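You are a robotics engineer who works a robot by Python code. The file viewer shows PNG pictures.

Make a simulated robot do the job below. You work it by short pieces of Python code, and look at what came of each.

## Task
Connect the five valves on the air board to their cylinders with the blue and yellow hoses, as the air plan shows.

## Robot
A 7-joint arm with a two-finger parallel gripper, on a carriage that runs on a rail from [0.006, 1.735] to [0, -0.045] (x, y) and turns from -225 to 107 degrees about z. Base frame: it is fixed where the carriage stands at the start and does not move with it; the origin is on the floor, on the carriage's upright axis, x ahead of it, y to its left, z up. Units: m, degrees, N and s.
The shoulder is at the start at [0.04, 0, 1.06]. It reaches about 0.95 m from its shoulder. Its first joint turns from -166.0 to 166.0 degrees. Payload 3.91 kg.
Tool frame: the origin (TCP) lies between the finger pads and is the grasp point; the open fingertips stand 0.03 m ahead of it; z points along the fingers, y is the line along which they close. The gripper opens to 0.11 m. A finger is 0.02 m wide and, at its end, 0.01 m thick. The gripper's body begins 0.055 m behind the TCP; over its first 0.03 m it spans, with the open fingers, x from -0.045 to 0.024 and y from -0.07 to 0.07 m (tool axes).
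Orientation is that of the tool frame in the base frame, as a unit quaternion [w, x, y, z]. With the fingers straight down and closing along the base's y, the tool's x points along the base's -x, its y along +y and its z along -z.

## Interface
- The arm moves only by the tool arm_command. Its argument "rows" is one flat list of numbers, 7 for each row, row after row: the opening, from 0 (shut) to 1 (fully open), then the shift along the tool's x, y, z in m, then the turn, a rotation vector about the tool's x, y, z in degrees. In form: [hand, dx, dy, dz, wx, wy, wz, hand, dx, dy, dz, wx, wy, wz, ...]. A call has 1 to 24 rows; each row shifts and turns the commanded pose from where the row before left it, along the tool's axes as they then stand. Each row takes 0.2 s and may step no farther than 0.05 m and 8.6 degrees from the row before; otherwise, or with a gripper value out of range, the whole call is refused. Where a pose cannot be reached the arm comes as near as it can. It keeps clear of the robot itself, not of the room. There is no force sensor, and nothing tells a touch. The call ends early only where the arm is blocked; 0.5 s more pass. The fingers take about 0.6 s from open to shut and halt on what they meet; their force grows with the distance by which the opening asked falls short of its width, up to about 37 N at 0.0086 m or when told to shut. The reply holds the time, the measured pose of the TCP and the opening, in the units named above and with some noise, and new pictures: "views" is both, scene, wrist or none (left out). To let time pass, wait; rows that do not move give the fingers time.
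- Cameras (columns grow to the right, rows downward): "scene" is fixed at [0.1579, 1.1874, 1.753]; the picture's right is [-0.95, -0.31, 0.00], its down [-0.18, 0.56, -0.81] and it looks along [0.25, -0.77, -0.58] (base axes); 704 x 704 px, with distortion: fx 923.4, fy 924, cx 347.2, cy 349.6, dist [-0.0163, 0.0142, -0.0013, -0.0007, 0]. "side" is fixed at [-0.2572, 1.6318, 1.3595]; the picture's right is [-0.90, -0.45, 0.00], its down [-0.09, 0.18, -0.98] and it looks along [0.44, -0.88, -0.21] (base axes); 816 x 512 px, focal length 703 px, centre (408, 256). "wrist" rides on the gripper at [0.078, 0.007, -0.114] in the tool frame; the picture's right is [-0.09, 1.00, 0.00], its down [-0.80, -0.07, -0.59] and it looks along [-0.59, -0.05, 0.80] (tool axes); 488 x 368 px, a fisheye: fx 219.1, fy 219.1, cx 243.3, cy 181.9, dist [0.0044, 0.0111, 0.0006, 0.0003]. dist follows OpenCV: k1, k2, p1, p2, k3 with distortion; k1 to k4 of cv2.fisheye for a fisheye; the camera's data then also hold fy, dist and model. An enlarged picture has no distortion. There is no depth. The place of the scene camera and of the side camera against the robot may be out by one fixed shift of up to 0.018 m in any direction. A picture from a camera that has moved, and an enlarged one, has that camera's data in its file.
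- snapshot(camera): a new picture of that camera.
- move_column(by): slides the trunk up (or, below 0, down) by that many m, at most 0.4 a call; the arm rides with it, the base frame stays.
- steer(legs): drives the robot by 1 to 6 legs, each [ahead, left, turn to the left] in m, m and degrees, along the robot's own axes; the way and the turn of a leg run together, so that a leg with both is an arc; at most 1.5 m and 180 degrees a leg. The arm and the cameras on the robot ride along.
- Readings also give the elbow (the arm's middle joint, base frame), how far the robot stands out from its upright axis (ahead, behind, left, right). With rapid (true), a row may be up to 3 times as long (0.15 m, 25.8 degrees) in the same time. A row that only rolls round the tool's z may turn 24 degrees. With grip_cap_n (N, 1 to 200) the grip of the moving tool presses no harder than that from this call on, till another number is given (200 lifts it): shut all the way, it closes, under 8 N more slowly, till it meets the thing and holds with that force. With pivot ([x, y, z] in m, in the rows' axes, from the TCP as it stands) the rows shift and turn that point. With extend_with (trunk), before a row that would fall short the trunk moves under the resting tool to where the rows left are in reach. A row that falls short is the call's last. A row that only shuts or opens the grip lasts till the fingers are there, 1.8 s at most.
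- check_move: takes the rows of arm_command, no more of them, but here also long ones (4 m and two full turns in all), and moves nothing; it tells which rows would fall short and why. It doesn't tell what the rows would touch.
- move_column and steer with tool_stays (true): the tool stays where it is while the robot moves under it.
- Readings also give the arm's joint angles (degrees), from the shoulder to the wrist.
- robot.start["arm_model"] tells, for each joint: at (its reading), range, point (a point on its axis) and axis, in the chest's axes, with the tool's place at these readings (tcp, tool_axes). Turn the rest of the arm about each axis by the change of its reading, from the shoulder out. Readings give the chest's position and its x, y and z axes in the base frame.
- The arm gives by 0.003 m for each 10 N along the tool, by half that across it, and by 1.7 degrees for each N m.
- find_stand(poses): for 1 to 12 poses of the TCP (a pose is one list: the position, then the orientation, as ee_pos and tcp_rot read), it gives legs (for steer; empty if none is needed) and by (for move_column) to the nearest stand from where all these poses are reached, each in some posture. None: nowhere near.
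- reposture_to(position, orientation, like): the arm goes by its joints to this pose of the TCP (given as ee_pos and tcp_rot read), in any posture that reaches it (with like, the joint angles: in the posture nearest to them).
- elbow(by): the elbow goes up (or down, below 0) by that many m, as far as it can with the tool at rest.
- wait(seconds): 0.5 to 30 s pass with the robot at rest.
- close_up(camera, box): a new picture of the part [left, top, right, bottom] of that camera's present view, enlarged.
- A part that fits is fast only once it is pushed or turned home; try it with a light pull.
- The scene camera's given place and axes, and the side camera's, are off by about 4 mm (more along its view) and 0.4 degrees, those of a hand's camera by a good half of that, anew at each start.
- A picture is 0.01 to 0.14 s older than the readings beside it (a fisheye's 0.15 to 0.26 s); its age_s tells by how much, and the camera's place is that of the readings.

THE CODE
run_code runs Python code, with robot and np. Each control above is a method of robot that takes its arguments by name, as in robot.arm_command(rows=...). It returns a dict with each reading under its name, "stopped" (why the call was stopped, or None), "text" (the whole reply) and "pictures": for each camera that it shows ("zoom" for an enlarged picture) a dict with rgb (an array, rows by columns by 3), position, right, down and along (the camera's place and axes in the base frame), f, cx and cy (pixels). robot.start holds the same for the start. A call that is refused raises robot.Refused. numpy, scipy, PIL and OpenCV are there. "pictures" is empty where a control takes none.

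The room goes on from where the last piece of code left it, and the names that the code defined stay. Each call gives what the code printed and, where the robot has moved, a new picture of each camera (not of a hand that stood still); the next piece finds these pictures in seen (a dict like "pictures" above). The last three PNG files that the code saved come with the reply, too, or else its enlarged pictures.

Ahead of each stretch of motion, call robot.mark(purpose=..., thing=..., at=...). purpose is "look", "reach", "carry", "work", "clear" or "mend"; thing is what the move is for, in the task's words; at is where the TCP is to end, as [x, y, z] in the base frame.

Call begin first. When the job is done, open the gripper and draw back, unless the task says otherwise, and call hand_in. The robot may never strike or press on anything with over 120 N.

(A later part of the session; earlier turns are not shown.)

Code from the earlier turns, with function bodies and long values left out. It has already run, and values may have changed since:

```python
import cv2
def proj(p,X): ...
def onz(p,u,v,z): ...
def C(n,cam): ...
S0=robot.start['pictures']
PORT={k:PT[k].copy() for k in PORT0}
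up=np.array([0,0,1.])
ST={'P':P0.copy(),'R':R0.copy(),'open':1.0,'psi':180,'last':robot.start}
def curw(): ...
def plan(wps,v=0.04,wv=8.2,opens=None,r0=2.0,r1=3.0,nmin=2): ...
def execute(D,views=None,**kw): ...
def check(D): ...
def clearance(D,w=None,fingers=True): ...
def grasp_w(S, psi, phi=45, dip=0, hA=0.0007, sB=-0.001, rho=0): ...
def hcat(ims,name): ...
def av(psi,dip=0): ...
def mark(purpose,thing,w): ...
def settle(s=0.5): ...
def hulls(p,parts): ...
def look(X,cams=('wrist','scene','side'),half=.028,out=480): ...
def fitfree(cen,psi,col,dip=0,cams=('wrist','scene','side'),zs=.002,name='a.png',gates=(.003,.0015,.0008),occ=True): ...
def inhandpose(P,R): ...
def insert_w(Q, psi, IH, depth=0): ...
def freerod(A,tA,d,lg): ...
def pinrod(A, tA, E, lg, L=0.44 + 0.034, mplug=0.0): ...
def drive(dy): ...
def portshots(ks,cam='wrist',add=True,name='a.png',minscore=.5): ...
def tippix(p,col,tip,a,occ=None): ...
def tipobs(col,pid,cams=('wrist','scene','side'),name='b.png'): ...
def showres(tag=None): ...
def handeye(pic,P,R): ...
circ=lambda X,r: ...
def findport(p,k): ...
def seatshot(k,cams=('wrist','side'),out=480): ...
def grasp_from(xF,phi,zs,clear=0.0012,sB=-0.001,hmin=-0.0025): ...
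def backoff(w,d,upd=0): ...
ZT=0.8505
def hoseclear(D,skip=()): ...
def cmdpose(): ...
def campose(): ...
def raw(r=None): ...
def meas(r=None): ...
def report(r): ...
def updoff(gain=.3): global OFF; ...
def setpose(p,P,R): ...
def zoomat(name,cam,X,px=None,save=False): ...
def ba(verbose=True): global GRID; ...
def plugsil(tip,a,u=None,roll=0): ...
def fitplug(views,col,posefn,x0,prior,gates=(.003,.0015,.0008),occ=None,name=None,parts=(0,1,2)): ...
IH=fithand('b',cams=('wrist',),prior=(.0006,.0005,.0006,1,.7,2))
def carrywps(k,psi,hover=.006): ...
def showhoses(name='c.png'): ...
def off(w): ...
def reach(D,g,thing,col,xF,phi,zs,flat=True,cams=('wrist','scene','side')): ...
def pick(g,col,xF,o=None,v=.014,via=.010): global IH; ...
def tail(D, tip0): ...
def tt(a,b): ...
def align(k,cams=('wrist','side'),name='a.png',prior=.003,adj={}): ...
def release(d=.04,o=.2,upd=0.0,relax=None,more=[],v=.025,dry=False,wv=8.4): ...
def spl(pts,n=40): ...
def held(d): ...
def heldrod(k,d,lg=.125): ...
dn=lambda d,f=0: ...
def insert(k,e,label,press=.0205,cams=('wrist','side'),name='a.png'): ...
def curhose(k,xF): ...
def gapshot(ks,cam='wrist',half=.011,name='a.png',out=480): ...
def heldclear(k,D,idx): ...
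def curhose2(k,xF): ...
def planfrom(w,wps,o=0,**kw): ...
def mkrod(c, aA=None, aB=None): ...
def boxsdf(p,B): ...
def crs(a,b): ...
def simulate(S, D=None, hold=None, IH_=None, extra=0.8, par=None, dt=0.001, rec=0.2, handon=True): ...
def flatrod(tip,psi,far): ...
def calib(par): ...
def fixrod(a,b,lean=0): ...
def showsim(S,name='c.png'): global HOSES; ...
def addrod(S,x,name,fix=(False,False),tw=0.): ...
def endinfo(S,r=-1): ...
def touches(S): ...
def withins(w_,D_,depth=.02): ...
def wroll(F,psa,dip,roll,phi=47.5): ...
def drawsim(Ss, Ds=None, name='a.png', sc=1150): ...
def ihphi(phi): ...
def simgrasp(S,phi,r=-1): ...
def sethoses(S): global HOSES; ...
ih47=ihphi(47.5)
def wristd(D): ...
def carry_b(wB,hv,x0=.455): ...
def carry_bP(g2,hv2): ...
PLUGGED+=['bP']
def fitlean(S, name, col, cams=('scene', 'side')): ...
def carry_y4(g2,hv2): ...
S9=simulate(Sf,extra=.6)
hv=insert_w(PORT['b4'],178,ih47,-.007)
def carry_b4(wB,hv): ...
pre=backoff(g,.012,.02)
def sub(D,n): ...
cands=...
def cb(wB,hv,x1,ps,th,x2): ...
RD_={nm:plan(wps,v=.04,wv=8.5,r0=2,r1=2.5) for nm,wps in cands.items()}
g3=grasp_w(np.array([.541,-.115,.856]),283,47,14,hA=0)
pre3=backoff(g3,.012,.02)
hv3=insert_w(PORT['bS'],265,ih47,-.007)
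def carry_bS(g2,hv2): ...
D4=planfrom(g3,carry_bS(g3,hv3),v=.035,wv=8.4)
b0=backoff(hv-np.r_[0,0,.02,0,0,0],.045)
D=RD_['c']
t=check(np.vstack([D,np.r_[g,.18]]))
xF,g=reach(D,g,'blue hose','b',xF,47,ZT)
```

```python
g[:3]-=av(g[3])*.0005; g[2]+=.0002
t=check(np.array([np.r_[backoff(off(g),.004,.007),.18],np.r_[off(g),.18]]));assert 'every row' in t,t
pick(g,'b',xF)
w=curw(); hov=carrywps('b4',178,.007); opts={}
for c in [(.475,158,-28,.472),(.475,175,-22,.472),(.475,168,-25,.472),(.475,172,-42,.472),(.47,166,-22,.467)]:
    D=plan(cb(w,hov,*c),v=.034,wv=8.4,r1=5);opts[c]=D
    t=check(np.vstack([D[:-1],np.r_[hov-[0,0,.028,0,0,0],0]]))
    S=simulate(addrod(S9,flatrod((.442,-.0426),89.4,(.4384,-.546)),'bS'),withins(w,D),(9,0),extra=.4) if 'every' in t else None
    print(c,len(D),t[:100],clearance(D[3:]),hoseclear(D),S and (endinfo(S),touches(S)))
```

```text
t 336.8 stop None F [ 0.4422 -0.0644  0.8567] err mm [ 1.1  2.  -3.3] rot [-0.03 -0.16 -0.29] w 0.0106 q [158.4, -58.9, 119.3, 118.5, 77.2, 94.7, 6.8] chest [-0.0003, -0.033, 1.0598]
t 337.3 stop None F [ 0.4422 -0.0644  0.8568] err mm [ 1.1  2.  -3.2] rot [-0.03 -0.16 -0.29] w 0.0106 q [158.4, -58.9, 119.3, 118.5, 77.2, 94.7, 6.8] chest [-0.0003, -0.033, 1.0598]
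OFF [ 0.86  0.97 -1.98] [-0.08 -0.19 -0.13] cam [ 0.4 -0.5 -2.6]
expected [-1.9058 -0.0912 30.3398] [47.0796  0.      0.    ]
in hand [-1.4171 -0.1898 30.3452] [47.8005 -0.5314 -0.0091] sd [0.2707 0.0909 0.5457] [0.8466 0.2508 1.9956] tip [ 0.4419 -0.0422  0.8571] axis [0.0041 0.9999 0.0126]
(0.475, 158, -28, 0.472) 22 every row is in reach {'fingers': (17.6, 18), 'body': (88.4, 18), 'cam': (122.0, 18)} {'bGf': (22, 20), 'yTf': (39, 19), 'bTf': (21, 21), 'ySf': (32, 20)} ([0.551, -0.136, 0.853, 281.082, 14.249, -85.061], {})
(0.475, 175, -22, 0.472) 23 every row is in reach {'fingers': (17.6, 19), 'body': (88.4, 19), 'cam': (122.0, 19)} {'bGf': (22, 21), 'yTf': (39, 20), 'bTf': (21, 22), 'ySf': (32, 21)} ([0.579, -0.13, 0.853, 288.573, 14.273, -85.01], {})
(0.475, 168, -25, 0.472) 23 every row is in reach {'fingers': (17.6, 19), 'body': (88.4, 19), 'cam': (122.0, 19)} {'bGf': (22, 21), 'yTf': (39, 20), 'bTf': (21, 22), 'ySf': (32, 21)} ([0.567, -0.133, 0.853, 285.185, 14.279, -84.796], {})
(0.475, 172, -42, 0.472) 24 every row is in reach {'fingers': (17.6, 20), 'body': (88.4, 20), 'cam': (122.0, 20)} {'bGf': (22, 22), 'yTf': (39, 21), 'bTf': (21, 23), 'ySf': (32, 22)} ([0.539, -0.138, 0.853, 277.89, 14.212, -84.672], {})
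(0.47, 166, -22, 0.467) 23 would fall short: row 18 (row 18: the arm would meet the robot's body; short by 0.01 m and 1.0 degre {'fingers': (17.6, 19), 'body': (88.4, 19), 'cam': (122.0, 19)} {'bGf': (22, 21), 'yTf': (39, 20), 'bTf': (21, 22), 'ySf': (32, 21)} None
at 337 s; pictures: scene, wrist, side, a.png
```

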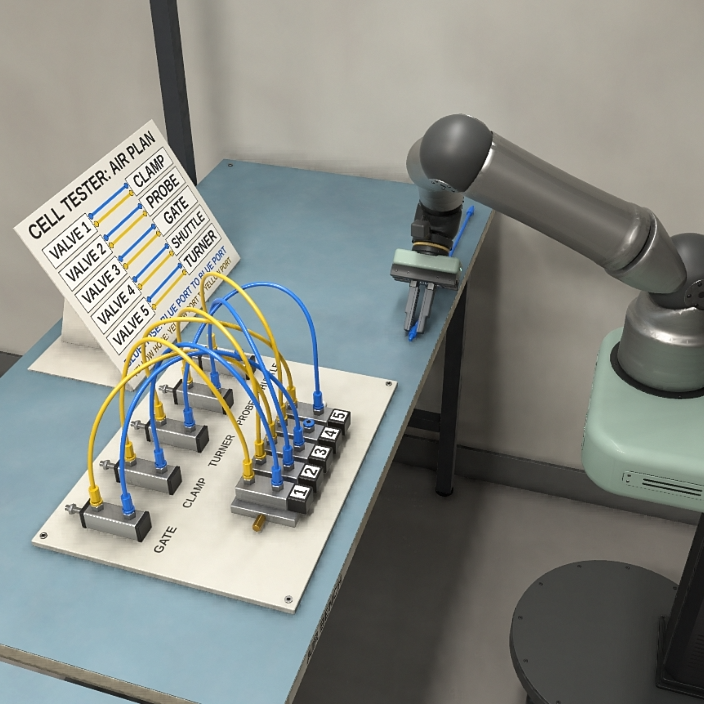

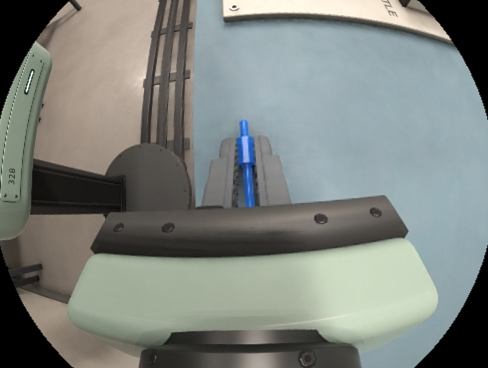

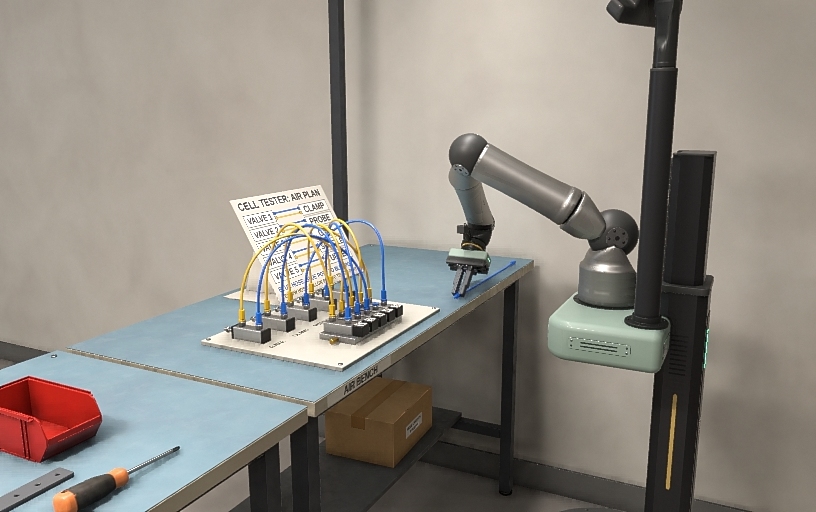

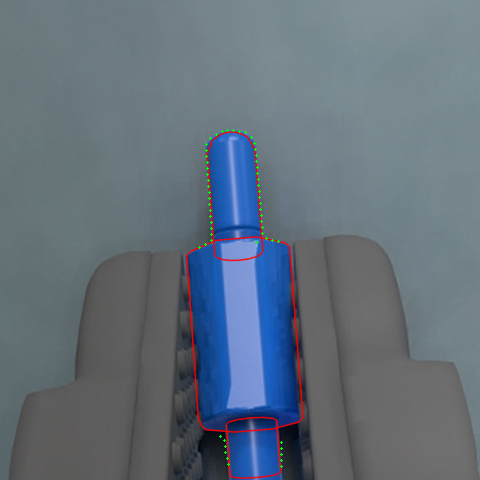

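```python
def cb2(th2,x2): return [w+np.r_[.003,.003,.03,2,-6,0],[.462,.01,.95,122,13,0],[.477,.11,.985,161,-24,0],[x2,.22,.982,177,th2,0],hov+np.r_[-.018,0,.023,0,1,0],hov+np.r_[0,0,.013,0,0,0],hov]
ok=None
for th2,x2 in [(-44,.475),(-41,.475),(-38,.475),(-38,.478)]:
    D=plan(cb2(th2,x2),v=.034,wv=8.4,r1=5);Dp=D.copy();Dp[4:-3,0]-=.005
    a,b=check(np.vstack([D,np.r_[hov-[0,0,.028,0,0,0],0]])),check(Dp);print(th2,x2,len(D),a[:60],'|',b[:60],hoseclear(D))
    if 'every' in a and 'every' in b and ok is None: ok=D
assert ok is not None and len(ok)<=24
D=ok;Sg=simulate(addrod(S9,flatrod((.442,-.0426),89.4,(.4384,-.546)),'bS'),withins(w,D),(9,0),extra=.4);Sg['fix'][9,0]=True;print(endinfo(Sg),touches(Sg))
mark('carry','blue hose',hov);execute(D);settle();updoff()
e,rec=align('b4',cams=('wrist','side'))
```

```text
-44 0.475 22 every row is in reach | every row is in reach {'bGf': (22, 20), 'yTf': (39, 19), 'bTf': (21, 21), 'ySf': (32, 20)}
-41 0.475 22 every row is in reach | every row is in reach {'bGf': (22, 20), 'yTf': (39, 19), 'bTf': (21, 21), 'ySf': (32, 20)}
-38 0.475 22 every row is in reach | every row is in reach {'bGf': (22, 20), 'yTf': (39, 19), 'bTf': (21, 21), 'ySf': (32, 20)}
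-38 0.478 22 every row is in reach | every row is in reach {'bGf': (22, 20), 'yTf': (39, 19), 'bTf': (20, 16), 'ySf': (32, 20)}
[0.566, -0.133, 0.853, 284.94, 14.285, -85.13] {}
t 342.4 stop None F [0.5082 0.2641 0.9412] err mm [ 0.7  1.8 -1.2] rot [ 0.03 -0.24 -0.13] w 0.0106 q [85.0, -44.0, 118.4, 122.4, 55.1, 0.3, 0.6] chest [-0.0003, -0.033, 1.0598]
t 343.0 stop None F [0.5082 0.2638 0.9415] err mm [ 0.7  1.5 -0.9] rot [-0.07 -0.14 -0.18] w 0.0106 q [85.0, -44.0, 118.4, 122.4, 55.0, 0.4, 0.6] chest [-0.0003, -0.033, 1.0598]
OFF [ 0.84  0.91 -1.85] [-0.05 -0.17 -0.14] cam [ 1.  -0.5 -2.4]
wrist port [-0.4   0.04] 0.95 tip [ 0.21 -0.42] -0.06
side port [ 0.16 -0.38] 0.61 tip [-0.54 -0.48] -0.00
predicted port-tip [-0.101   0.1484 -7.2008] measured [-0.5099 -0.4603 -6.8702] sd [0.222  0.1207 0.2143] res [ 0.  -0.9  0.2  1.5]
at 343 s; pictures: scene, wrist, side, a.png
```

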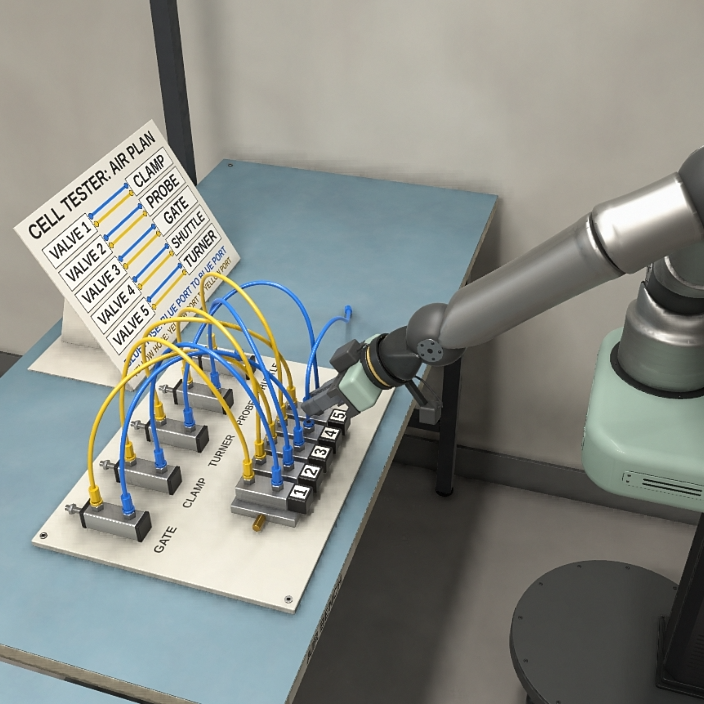

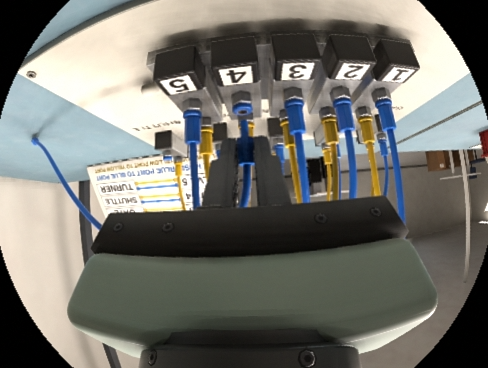

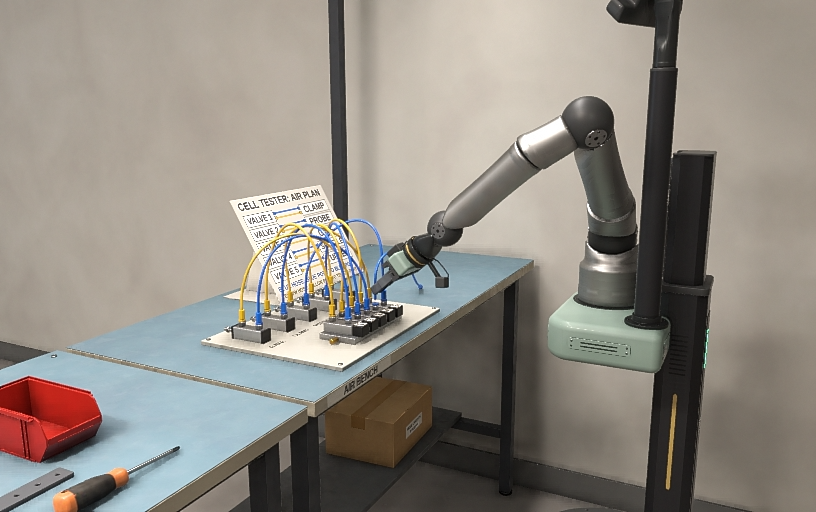

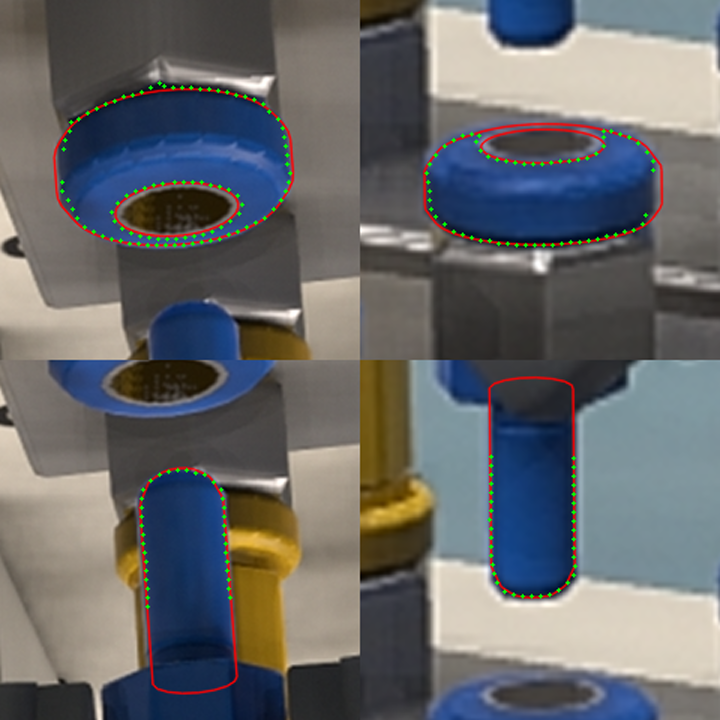

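```python
w0=insert('b4',e,'blue hose into valve 4',press=.021)
gapshot(['b4','b3'],name='c.png')
```

```text
t 344.3 stop None F [0.5083 0.2635 0.9274] err mm [ 1.4  1.6 -1.2] rot [ 0.03 -0.35 -0.13] w 0.0106 q [87.5, -43.7, 122.2, 122.8, 54.9, -2.7, 0.9] chest [-0.0005, -0.0332, 1.0598]
t 345.9 stop None F [0.5078 0.2629 0.9205] err mm [ 1.3  1.  -3.9] rot [-0.01 -0.09 -0.03] w 0.0106 q [88.8, -43.6, 123.9, 122.7, 54.4, -3.5, 1.3] chest [0.0002, -0.0328, 1.0594]
t 346.4 stop None F [0.5078 0.2629 0.9205] err mm [ 1.3  1.  -3.8] rot [-0.01  0.01 -0.03] w 0.0106 q [88.9, -43.6, 124.0, 122.7, 54.4, -3.4, 1.2] chest [0.0002, -0.0328, 1.0597]
pull deflection mm -1.9
b4 collar bottom, collar rim, shoulder 1.3, shoulder 2.8, plug top [[225.0, 46.0], [230.0, 103.0], [236.0, 185.0], [238.0, 218.0], [269.0, 629.0]]
b3 collar bottom, collar rim, shoulder 1.3, shoulder 2.8, plug top [[221.0, 48.0], [226.0, 104.0], [234.0, 186.0], [238.0, 218.0], [279.0, 629.0]]
at 346 s; pictures: scene, wrist, side, a.png, c.png
```

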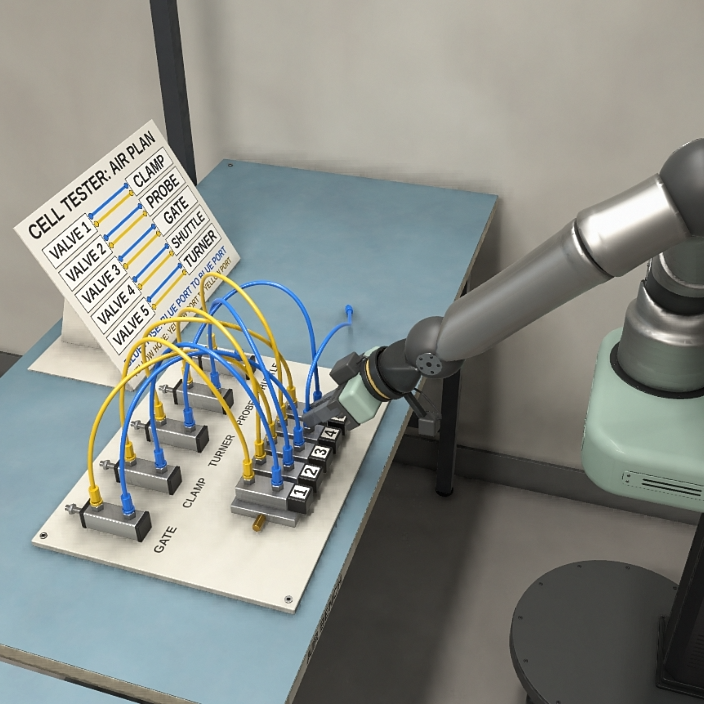

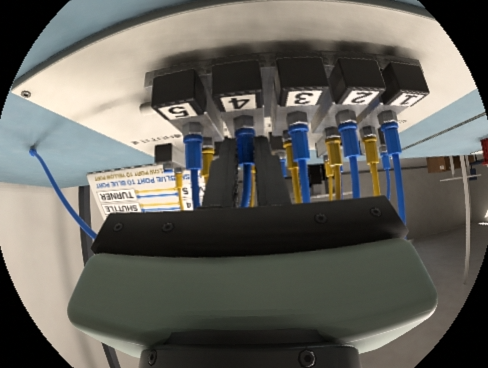

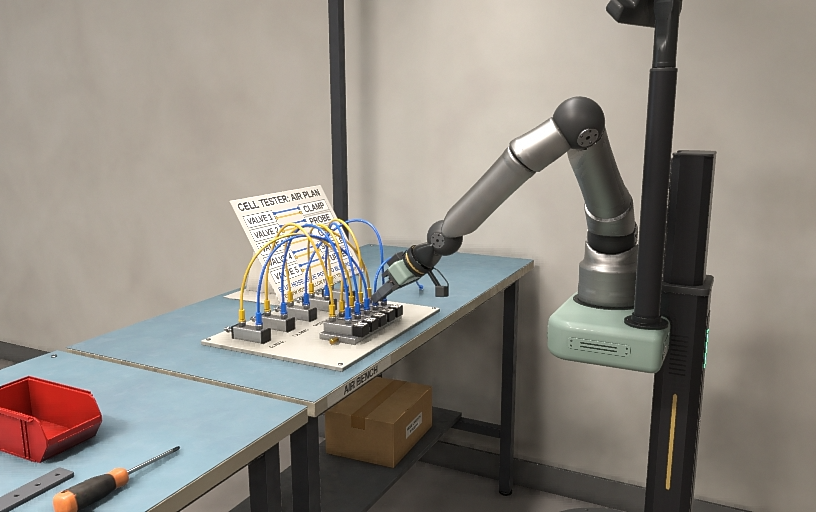

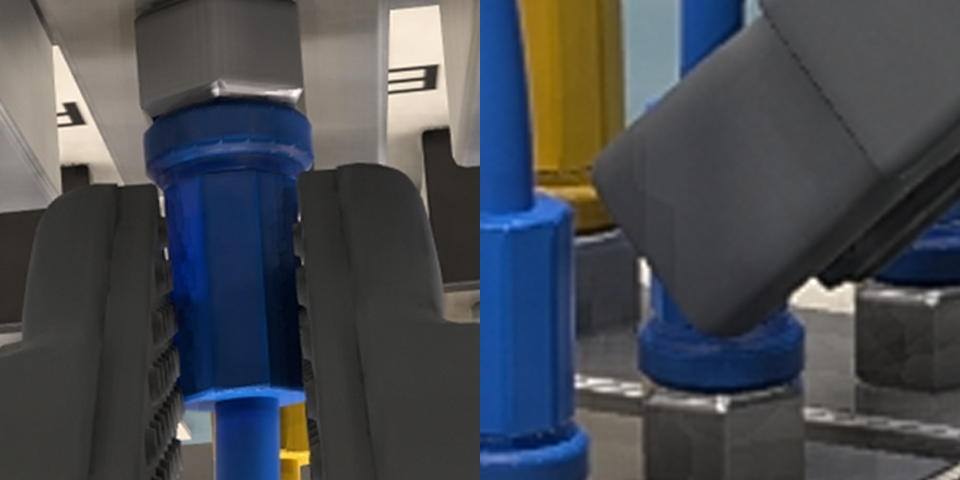

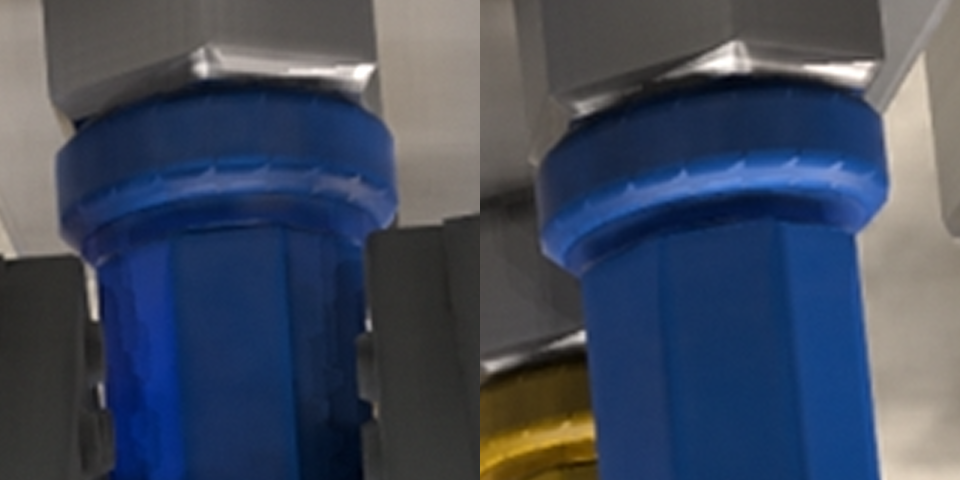

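```python
w=w0+np.r_[0,0,-.0138,0,0,0]
Dr=release(relax=w,d=.04,dry=True); assert 'every row' in check(Dr)
release(relax=w,d=.04); PLUGGED.append('b4')
X=onz(C(S0['scene'],'scene'),348,311,.859);print(X)
xF=fitfree(X,288,'b',dip=16,cams=('scene','side'),zs=.002,name='b.png',occ=False,gates=(.005,.003,.0015,.0008))
Sg2=simulate(Sg,extra=.4); sethoses(Sg2)
g=grasp_from(xF,47,ZT,hmin=-.0005); pre=backoff(g,.012,.02); print(g)
D4=planfrom(g,carry_bS(g,hv3),v=.035,wv=8.4);R3={}
for th in (-6,-14,-22,-30,-38,-44,-52):
    D=plan([[.468,.205,.975,192,-46+(th+44)*.3,0],[.47,.085,.992,228,th,0],[.515,-.045,.97,268,(th+26)/2+5,0],pre+np.r_[-.005,.005,.018,0,0,0],pre],v=.04,wv=8.4);R3[th]=D
    print(th,len(D),check(np.vstack([D,np.r_[g,.2]]))[:100],hoseclear(D[:-2]));print('    ',check(np.vstack([sub(D,14),np.r_[g,.2],sub(D4,8),np.r_[hv3-[0,0,.028,0,0,0],0]]))[:120])
```

```text
6 every row is in reach {'fingers': (25.8, 0), 'body': (106.9, 0), 'cam': (136.0, 0)} {'bGf': (25, 0), 'bTf': (25, 0)}
t 348.1 stop None F [0.4785 0.2651 0.9455] err mm [ 1.2  2.5 -3.1] rot [-0.01  0.01 -0.03] w 0.022 q [77.7, -44.5, 113.4, 125.9, 55.7, 2.3, 2.3] chest [-0.0002, -0.0329, 1.0597]
[ 0.5646 -0.0911  0.859 ]
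plug centre [ 0.5638 -0.0935  0.8597] psi,dip,roll [292.4124  15.0623 -10.3281] sd [0.4578 1.0264 0.5189] [0.4126 0.4498 1.9433]
hA -0.5
[  0.5645  -0.0951   0.8596 292.4124  27.9377   0.    ]
-6 20 every row is in reach {'bGf': (36, 0), 'bTf': (26, 1), 'bSf': (20, 5)}
     every row is in reach
-14 20 every row is in reach {'bGf': (36, 0), 'bTf': (26, 1), 'bSf': (21, 5)}
     every row is in reach
-22 20 every row is in reach {'bGf': (37, 0), 'bTf': (27, 1), 'bSf': (21, 4)}
     every row is in reach
-30 20 every row is in reach {'bGf': (37, 0), 'bTf': (27, 0), 'bSf': (21, 4)}
     every row is in reach
-38 21 every row is in reach {'bGf': (37, 0), 'bTf': (27, 0), 'bSf': (22, 4)}
     every row is in reach
-44 21 every row is in reach {'bGf': (37, 0), 'bTf': (27, 0), 'bSf': (23, 3)}
     every row is in reach
-52 22 every row is in reach {'bGf': (37, 0), 'bTf': (27, 0), 'bSf': (23, 3)}
     every row is in reach
at 348 s; pictures: scene, wrist, side, b.png
```

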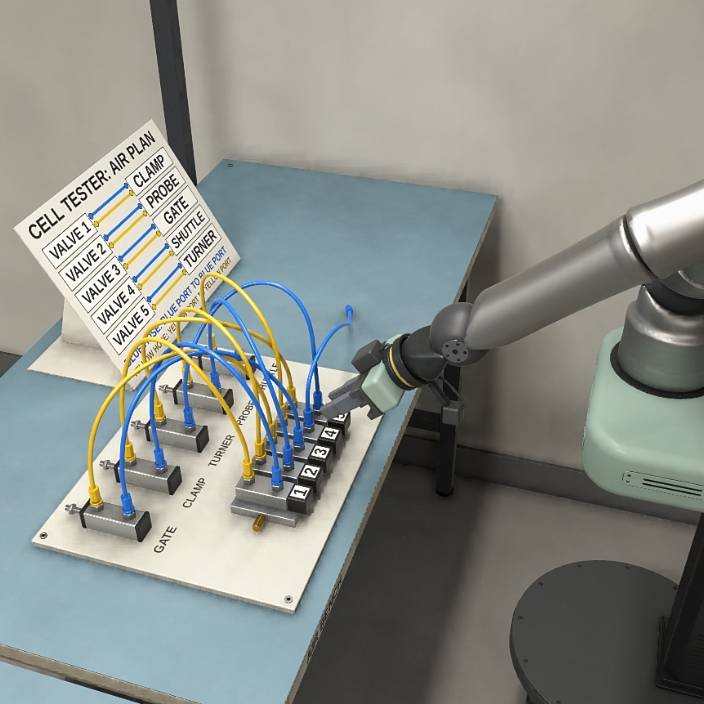

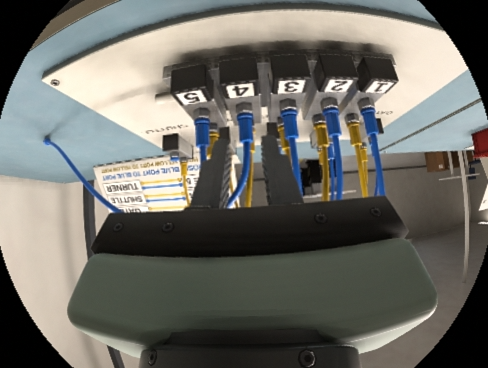

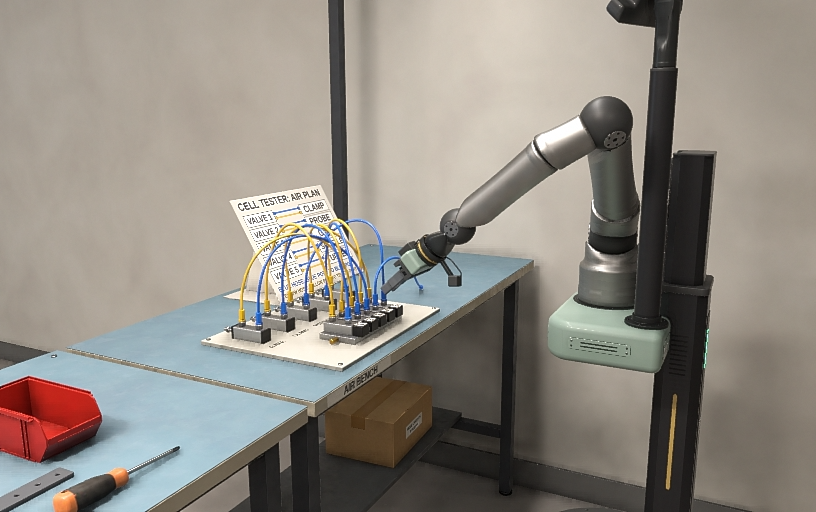

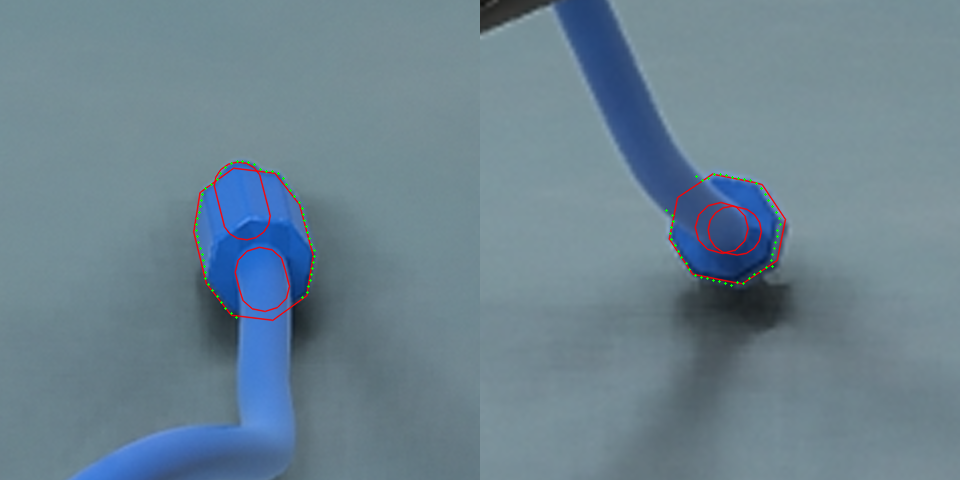

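```python
D=R3[-22]
xF,_=reach(D,g,'blue hose free end','b',xF,47,ZT,flat=False); g=grasp_from(xF,47,ZT,hmin=-.0005); print(g,ST['last']['elbow'])
```

```text
t 352.5 stop None F [ 0.5622 -0.0874  0.8892] err mm [-0.2  2.5 -1. ] rot [ 0.11 -0.14 -0.11] w 0.022 q [134.7, -45.1, 127.6, 110.5, 15.5, 29.7, -119.8] chest [-0.0003, -0.033, 1.0595]
t 353.0 stop None F [ 0.562  -0.0875  0.889 ] err mm [-0.4  2.4 -1.2] rot [ 0.11 -0.14 -0.11] w 0.022 q [134.7, -45.1, 127.6, 110.5, 15.5, 29.7, -119.8] chest [-0.0003, -0.033, 1.0595]
OFF [ 0.49  1.21 -1.79] [-0.   -0.15 -0.15] cam [-0.2  1.2 -2.3]
plug centre [ 0.5653 -0.0968  0.8583] psi,dip,roll [292.0057  15.9232 -10.9373] sd [0.1976 0.2861 0.2776] [0.2576 0.4402 1.7251]
hA -2.4
hA -0.5
[  0.5659  -0.0984   0.8581 292.0057  27.0768   0.    ] [0.2618, 0.1472, 1.3107]
at 353 s; pictures: scene, wrist, side, b.png
```

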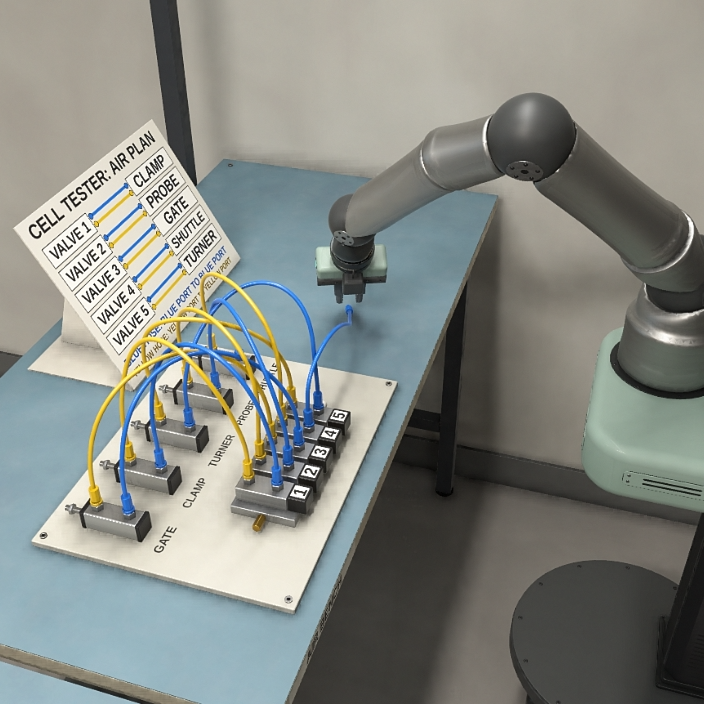

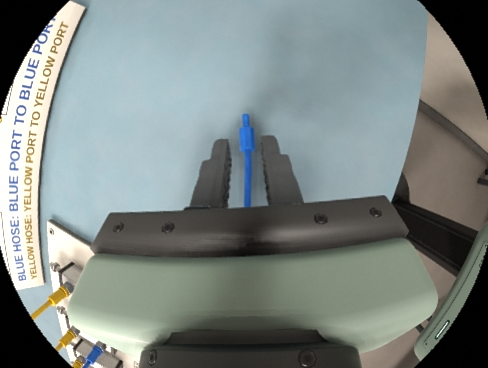

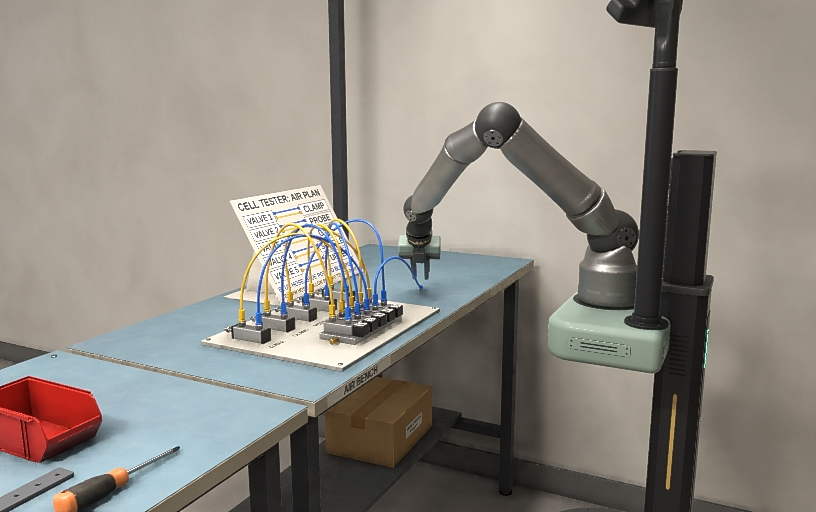

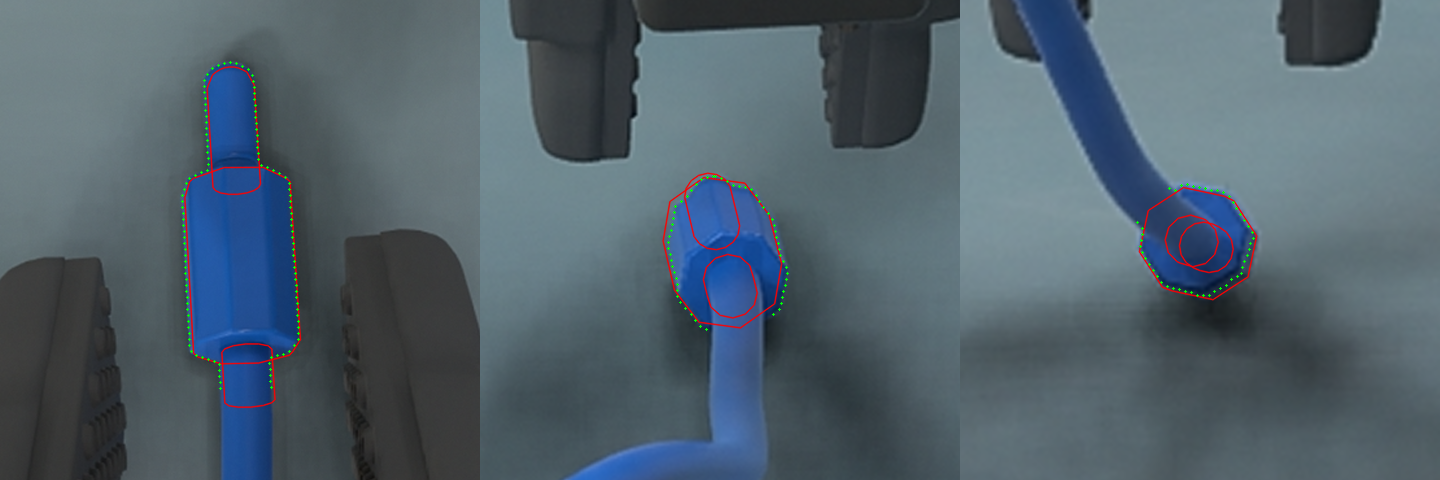

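```python
g[2]+=.0007; g[:3]-=av(g[3])*.0007; pick(g,'b',xF)
w=curw(); hov=carrywps('bS',268,.007); sethoses(S9)
wps=[w+np.r_[0,.008,.035,-1,-8,0],[.572,-.065,.98,282,-15,0],[.617,.01,1.035,272,-44,0],[.666,.085,1.015,268,-47.5,0],hov+np.r_[0,-.008,.035,0,0,0],hov+np.r_[0,0,.012,0,0,0],hov]
D=plan(wps,v=.033,wv=8.3,r1=4); print(len(D),check(np.vstack([D,np.r_[hov-[0,0,.028,0,0,0],0]])),clearance(D[3:]),hoseclear(D))
Sh=simulate(Sg2,withins(w,D),(9,1),extra=.5);print(touches(Sh))
DD=withins(w,D);js=[7,12,len(DD)-1]
drawsim([(Sh['traj'][j-1],Sh['names']) for j in js],[DD[j] for j in js],name='c.png')
```

```text
t 354.8 stop None F [ 0.5652 -0.0986  0.8607] err mm [-0.   0.4  0.1] rot [ 0.04 -0.18 -0.16] w 0.0114 q [138.8, -47.5, 131.2, 110.0, 17.4, 26.9, -120.8] chest [-0.0003, -0.033, 1.0595]
t 355.3 stop None F [ 0.5652 -0.0986  0.8608] err mm [-0.   0.4  0.2] rot [ 0.04 -0.18 -0.16] w 0.0107 q [138.8, -47.5, 131.2, 110.0, 17.4, 26.9, -120.8] chest [-0.0003, -0.033, 1.0595]
OFF [ 0.46  1.13 -1.45] [ 0.   -0.15 -0.16] cam [ 1.   1.5 -0.6]
expected [-1.3815 -0.0244 30.2958] [46.9459  0.      0.    ]
in hand [-1.5115 -0.2331 30.104 ] [47.3906  0.094  -0.0507] sd [0.2734 0.083  0.507 ] [0.8506 0.2249 1.996 ] tip [ 0.574 -0.118  0.852] axis [ 0.3577 -0.8949 -0.2669]
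18 every row is in reach {'fingers': (24.1, 14), 'body': (89.9, 14), 'cam': (98.5, 14)} {'ySf': (26, 16)}
{}
at 355 s; pictures: scene, wrist, side, a.png, c.png
```

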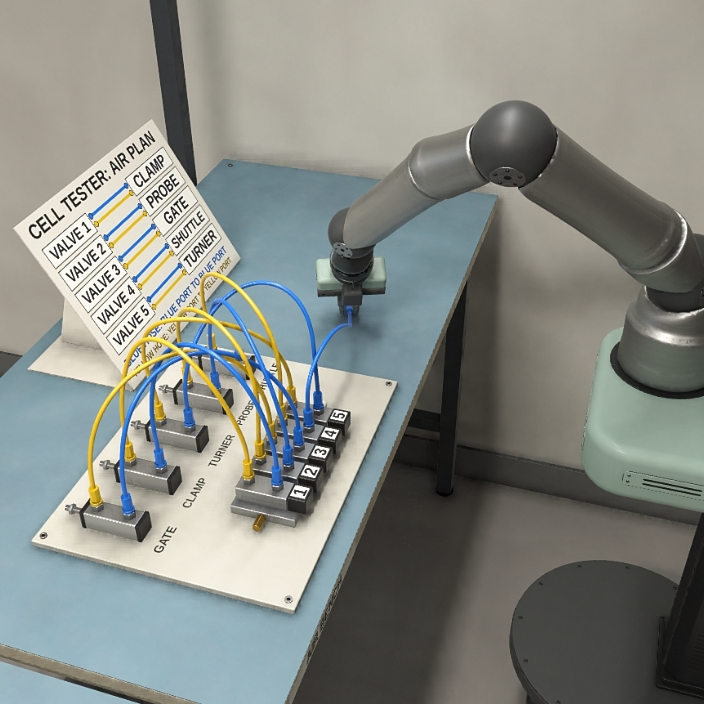

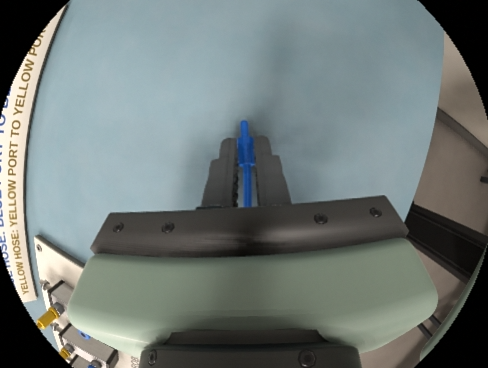

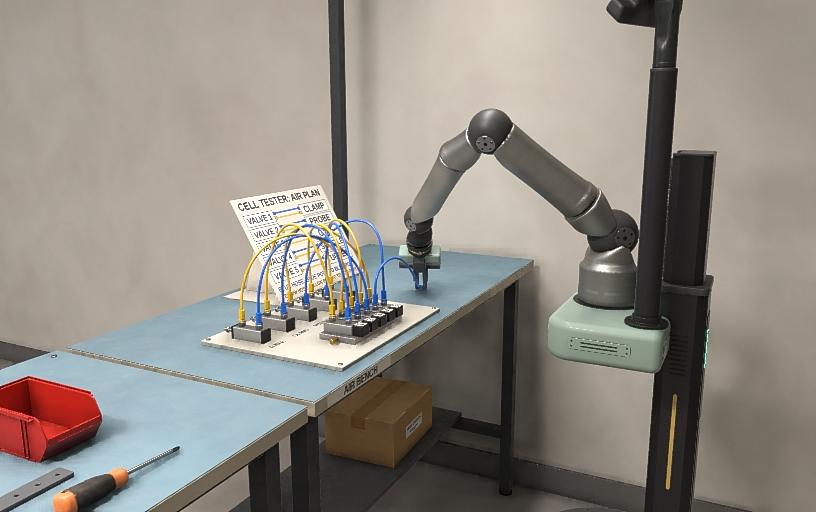

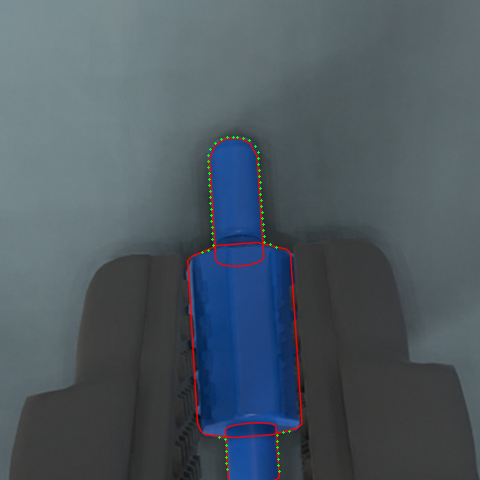

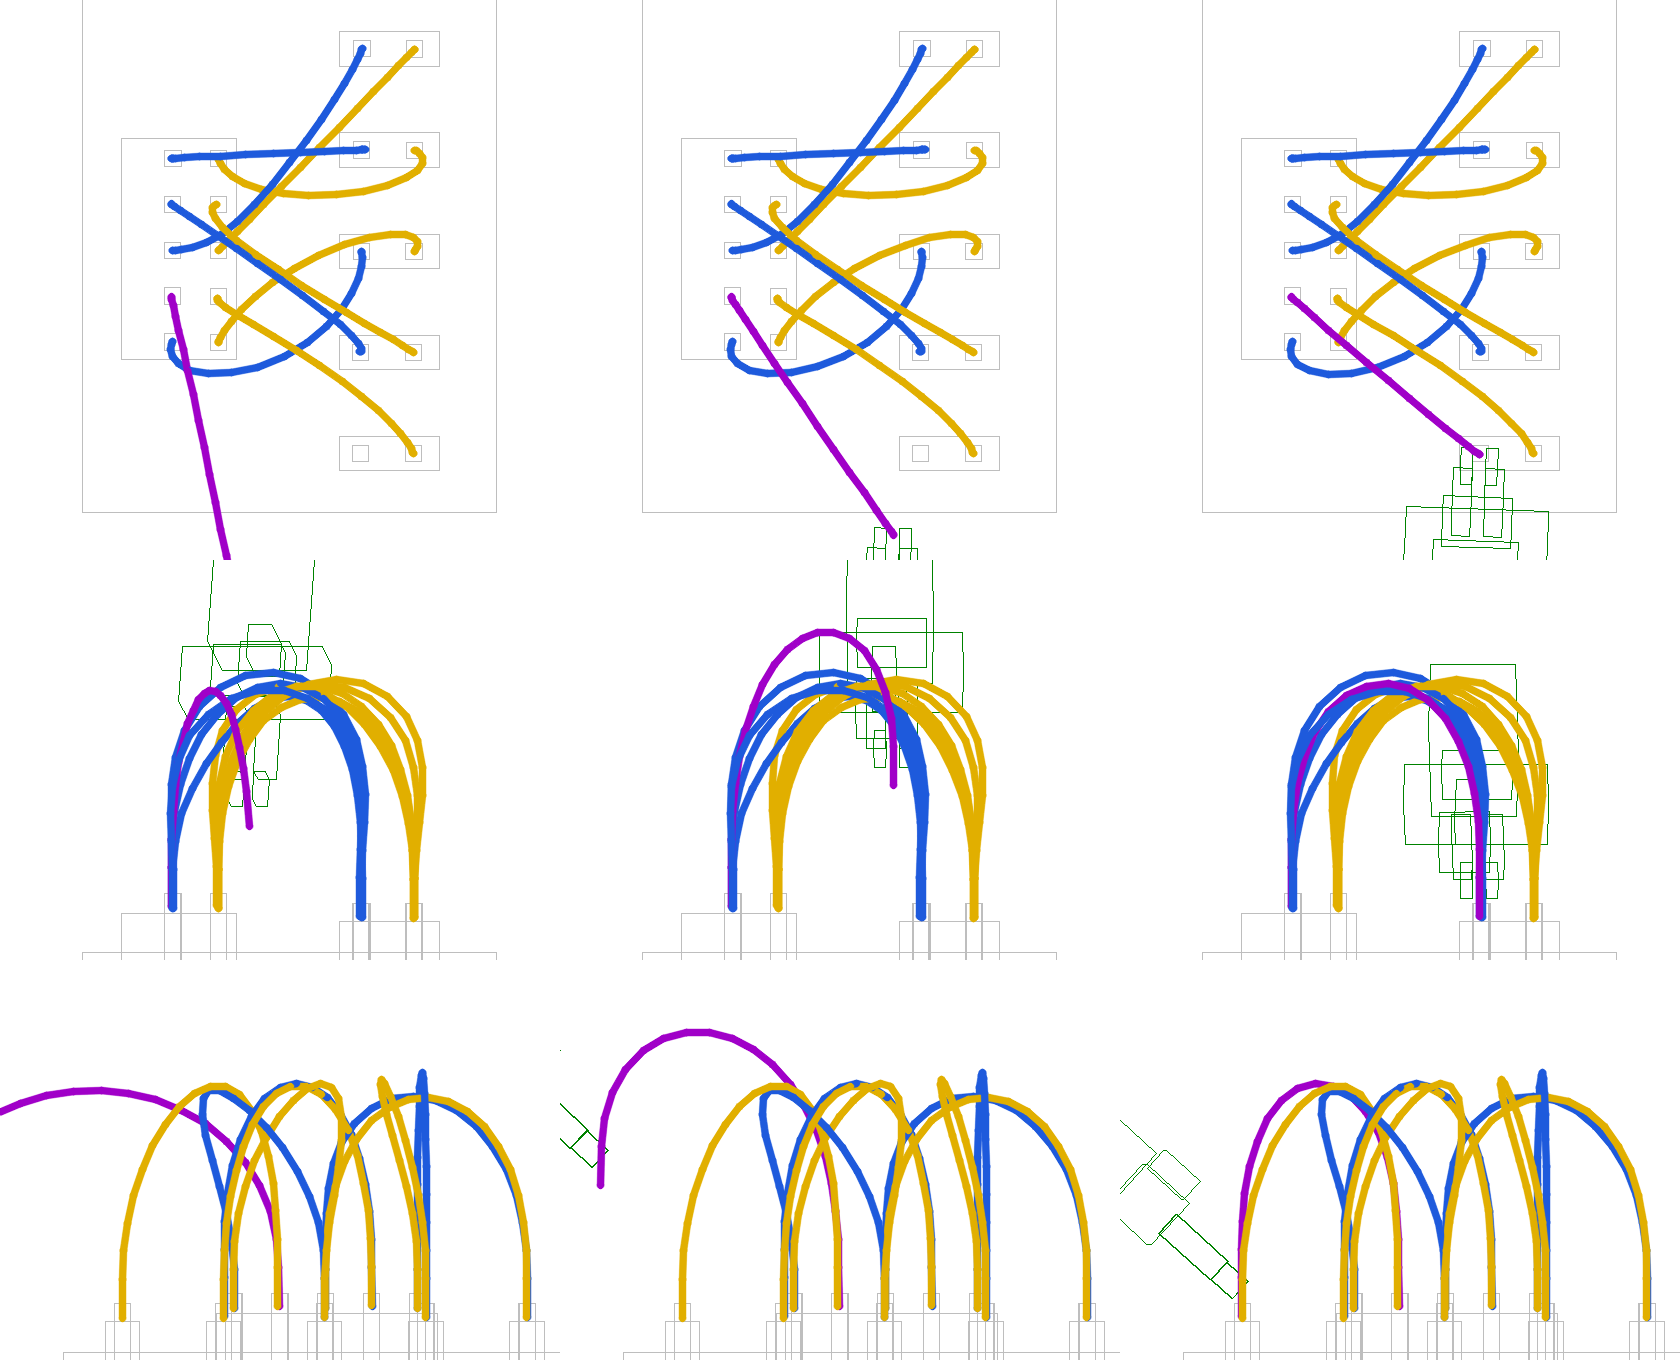

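```python
mark('carry','blue hose free end',hov);execute(D);settle();updoff()
e,rec=align('bS',cams=('wrist','side','scene'))
```

```text
t 359.3 stop None F [0.6731 0.1258 0.9333] err mm [ 0.9  1.8 -0.1] rot [-0.21 -0.22 -0.09] w 0.0108 q [151.2, -63.4, 124.4, 76.6, 92.9, 94.1, -126.9] chest [0.0002, -0.0342, 1.0596]
t 359.8 stop None F [0.673  0.1257 0.9335] err mm [0.8 1.7 0.1] rot [-0.21 -0.22 -0.09] w 0.0108 q [151.2, -63.4, 124.4, 76.6, 92.9, 94.1, -126.9] chest [0.0001, -0.0342, 1.0596]
OFF [ 0.59  1.16 -1.01] [-0.07 -0.16 -0.12] cam [ 1.2  0.3 -0.1]
wrist port [0.7  0.21] 0.59 tip [-0.13 -0.43] -0.14
side port [-0.61 -0.5 ] 0.35 tip [-0.09  1.84] 0.00
scene port [ 0.12 -0.19] 0.35 tip [-0.22 -0.36] -0.00
predicted port-tip [-0.303   0.0301 -7.4202] measured [-0.8862  0.8516 -6.3643] sd [0.1013 0.2697 0.2084] res [-1.3  2.8 -3.  -4.3  0.9  0.1]
at 360 s; pictures: scene, wrist, side, a.png
```

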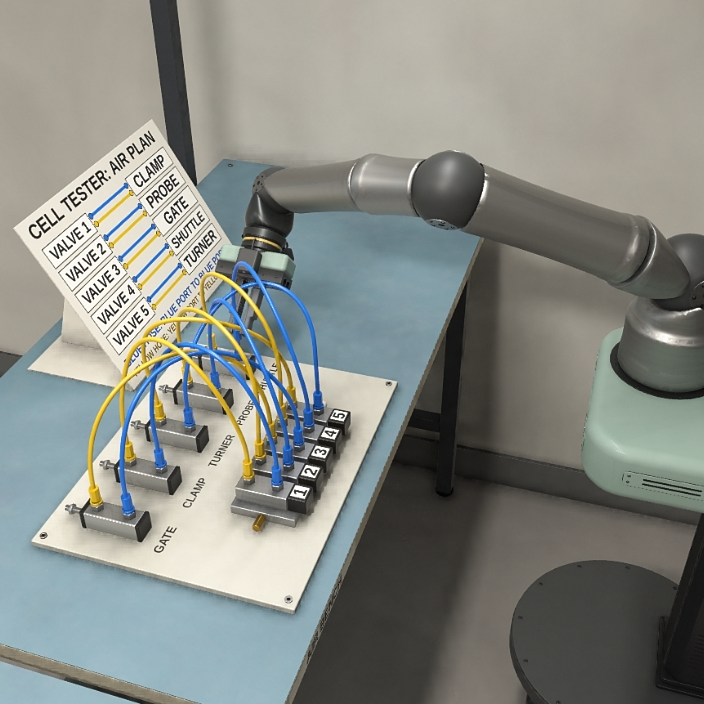

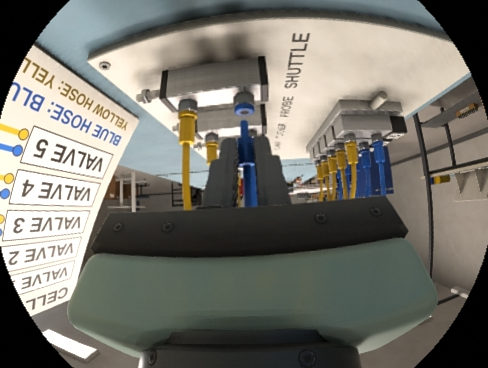

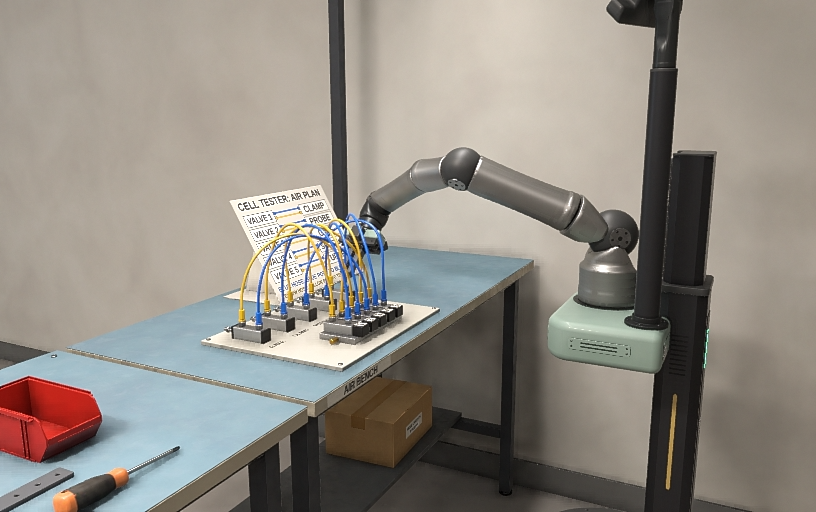

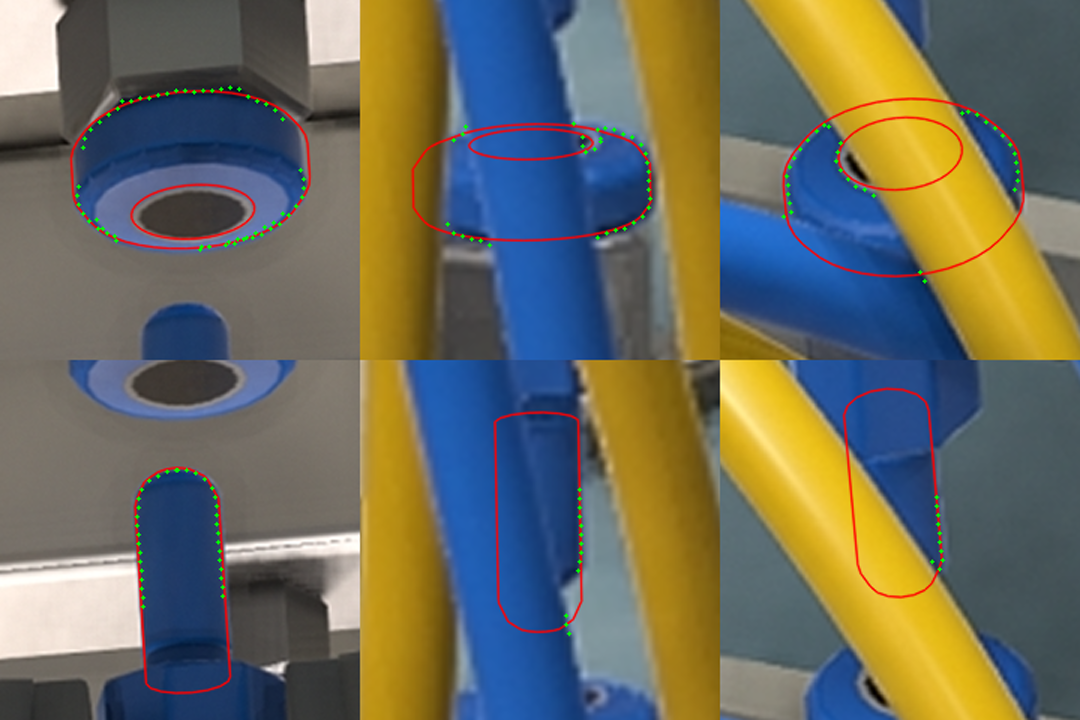

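```python
P,R=meas();t_,a_,u_,r_=inhandpose(P,R)(IH)
V=look(t_+up*.014,('scene','side'),half=.022,out=660)
ims=[]
for p in V:
    im=p['rgb'].copy()
    for h_ in hulls(p,plugsil(t_,a_,u_,r_)): cv2.polylines(im,[np.round(h_*16).astype(np.int32)],True,(255,0,0),1,cv2.LINE_AA,4)
    ims.append(im)
    J=np.stack([(proj(p,t_+e_*1e-3)[0]-proj(p,t_)[0]) for e_ in np.eye(3)],1);print(J.round(2))
hcat(ims,'c.png')
x,sd=fitplug([V[0]],'b',lambda x:(t_+x[:3],a_,u_,r_+np.radians(x[3])),np.zeros(4),np.array([.003,.003,.003,4]),name='b.png',gates=(.002,.001,.0006),occ=(P,R,ST['last']['width']))
print(x[:3]*1000,x[3],sd,(proj(V[0],t_+x[:3])[0]-proj(V[0],t_)[0])/15)
```

```text
[[-13.77  -5.87  -1.13]
 [ -2.57   8.34 -12.1 ]]
[[-12.81  -7.86  -0.3 ]
 [ -1.61   3.28 -14.54]]
[ 0.2542 -0.5181  0.3227] -3.8639259963946673 [0.0011 0.0022 0.0017 3.1305] [-0.0549 -0.5915]
at 360 s; pictures: c.png, b.png
```

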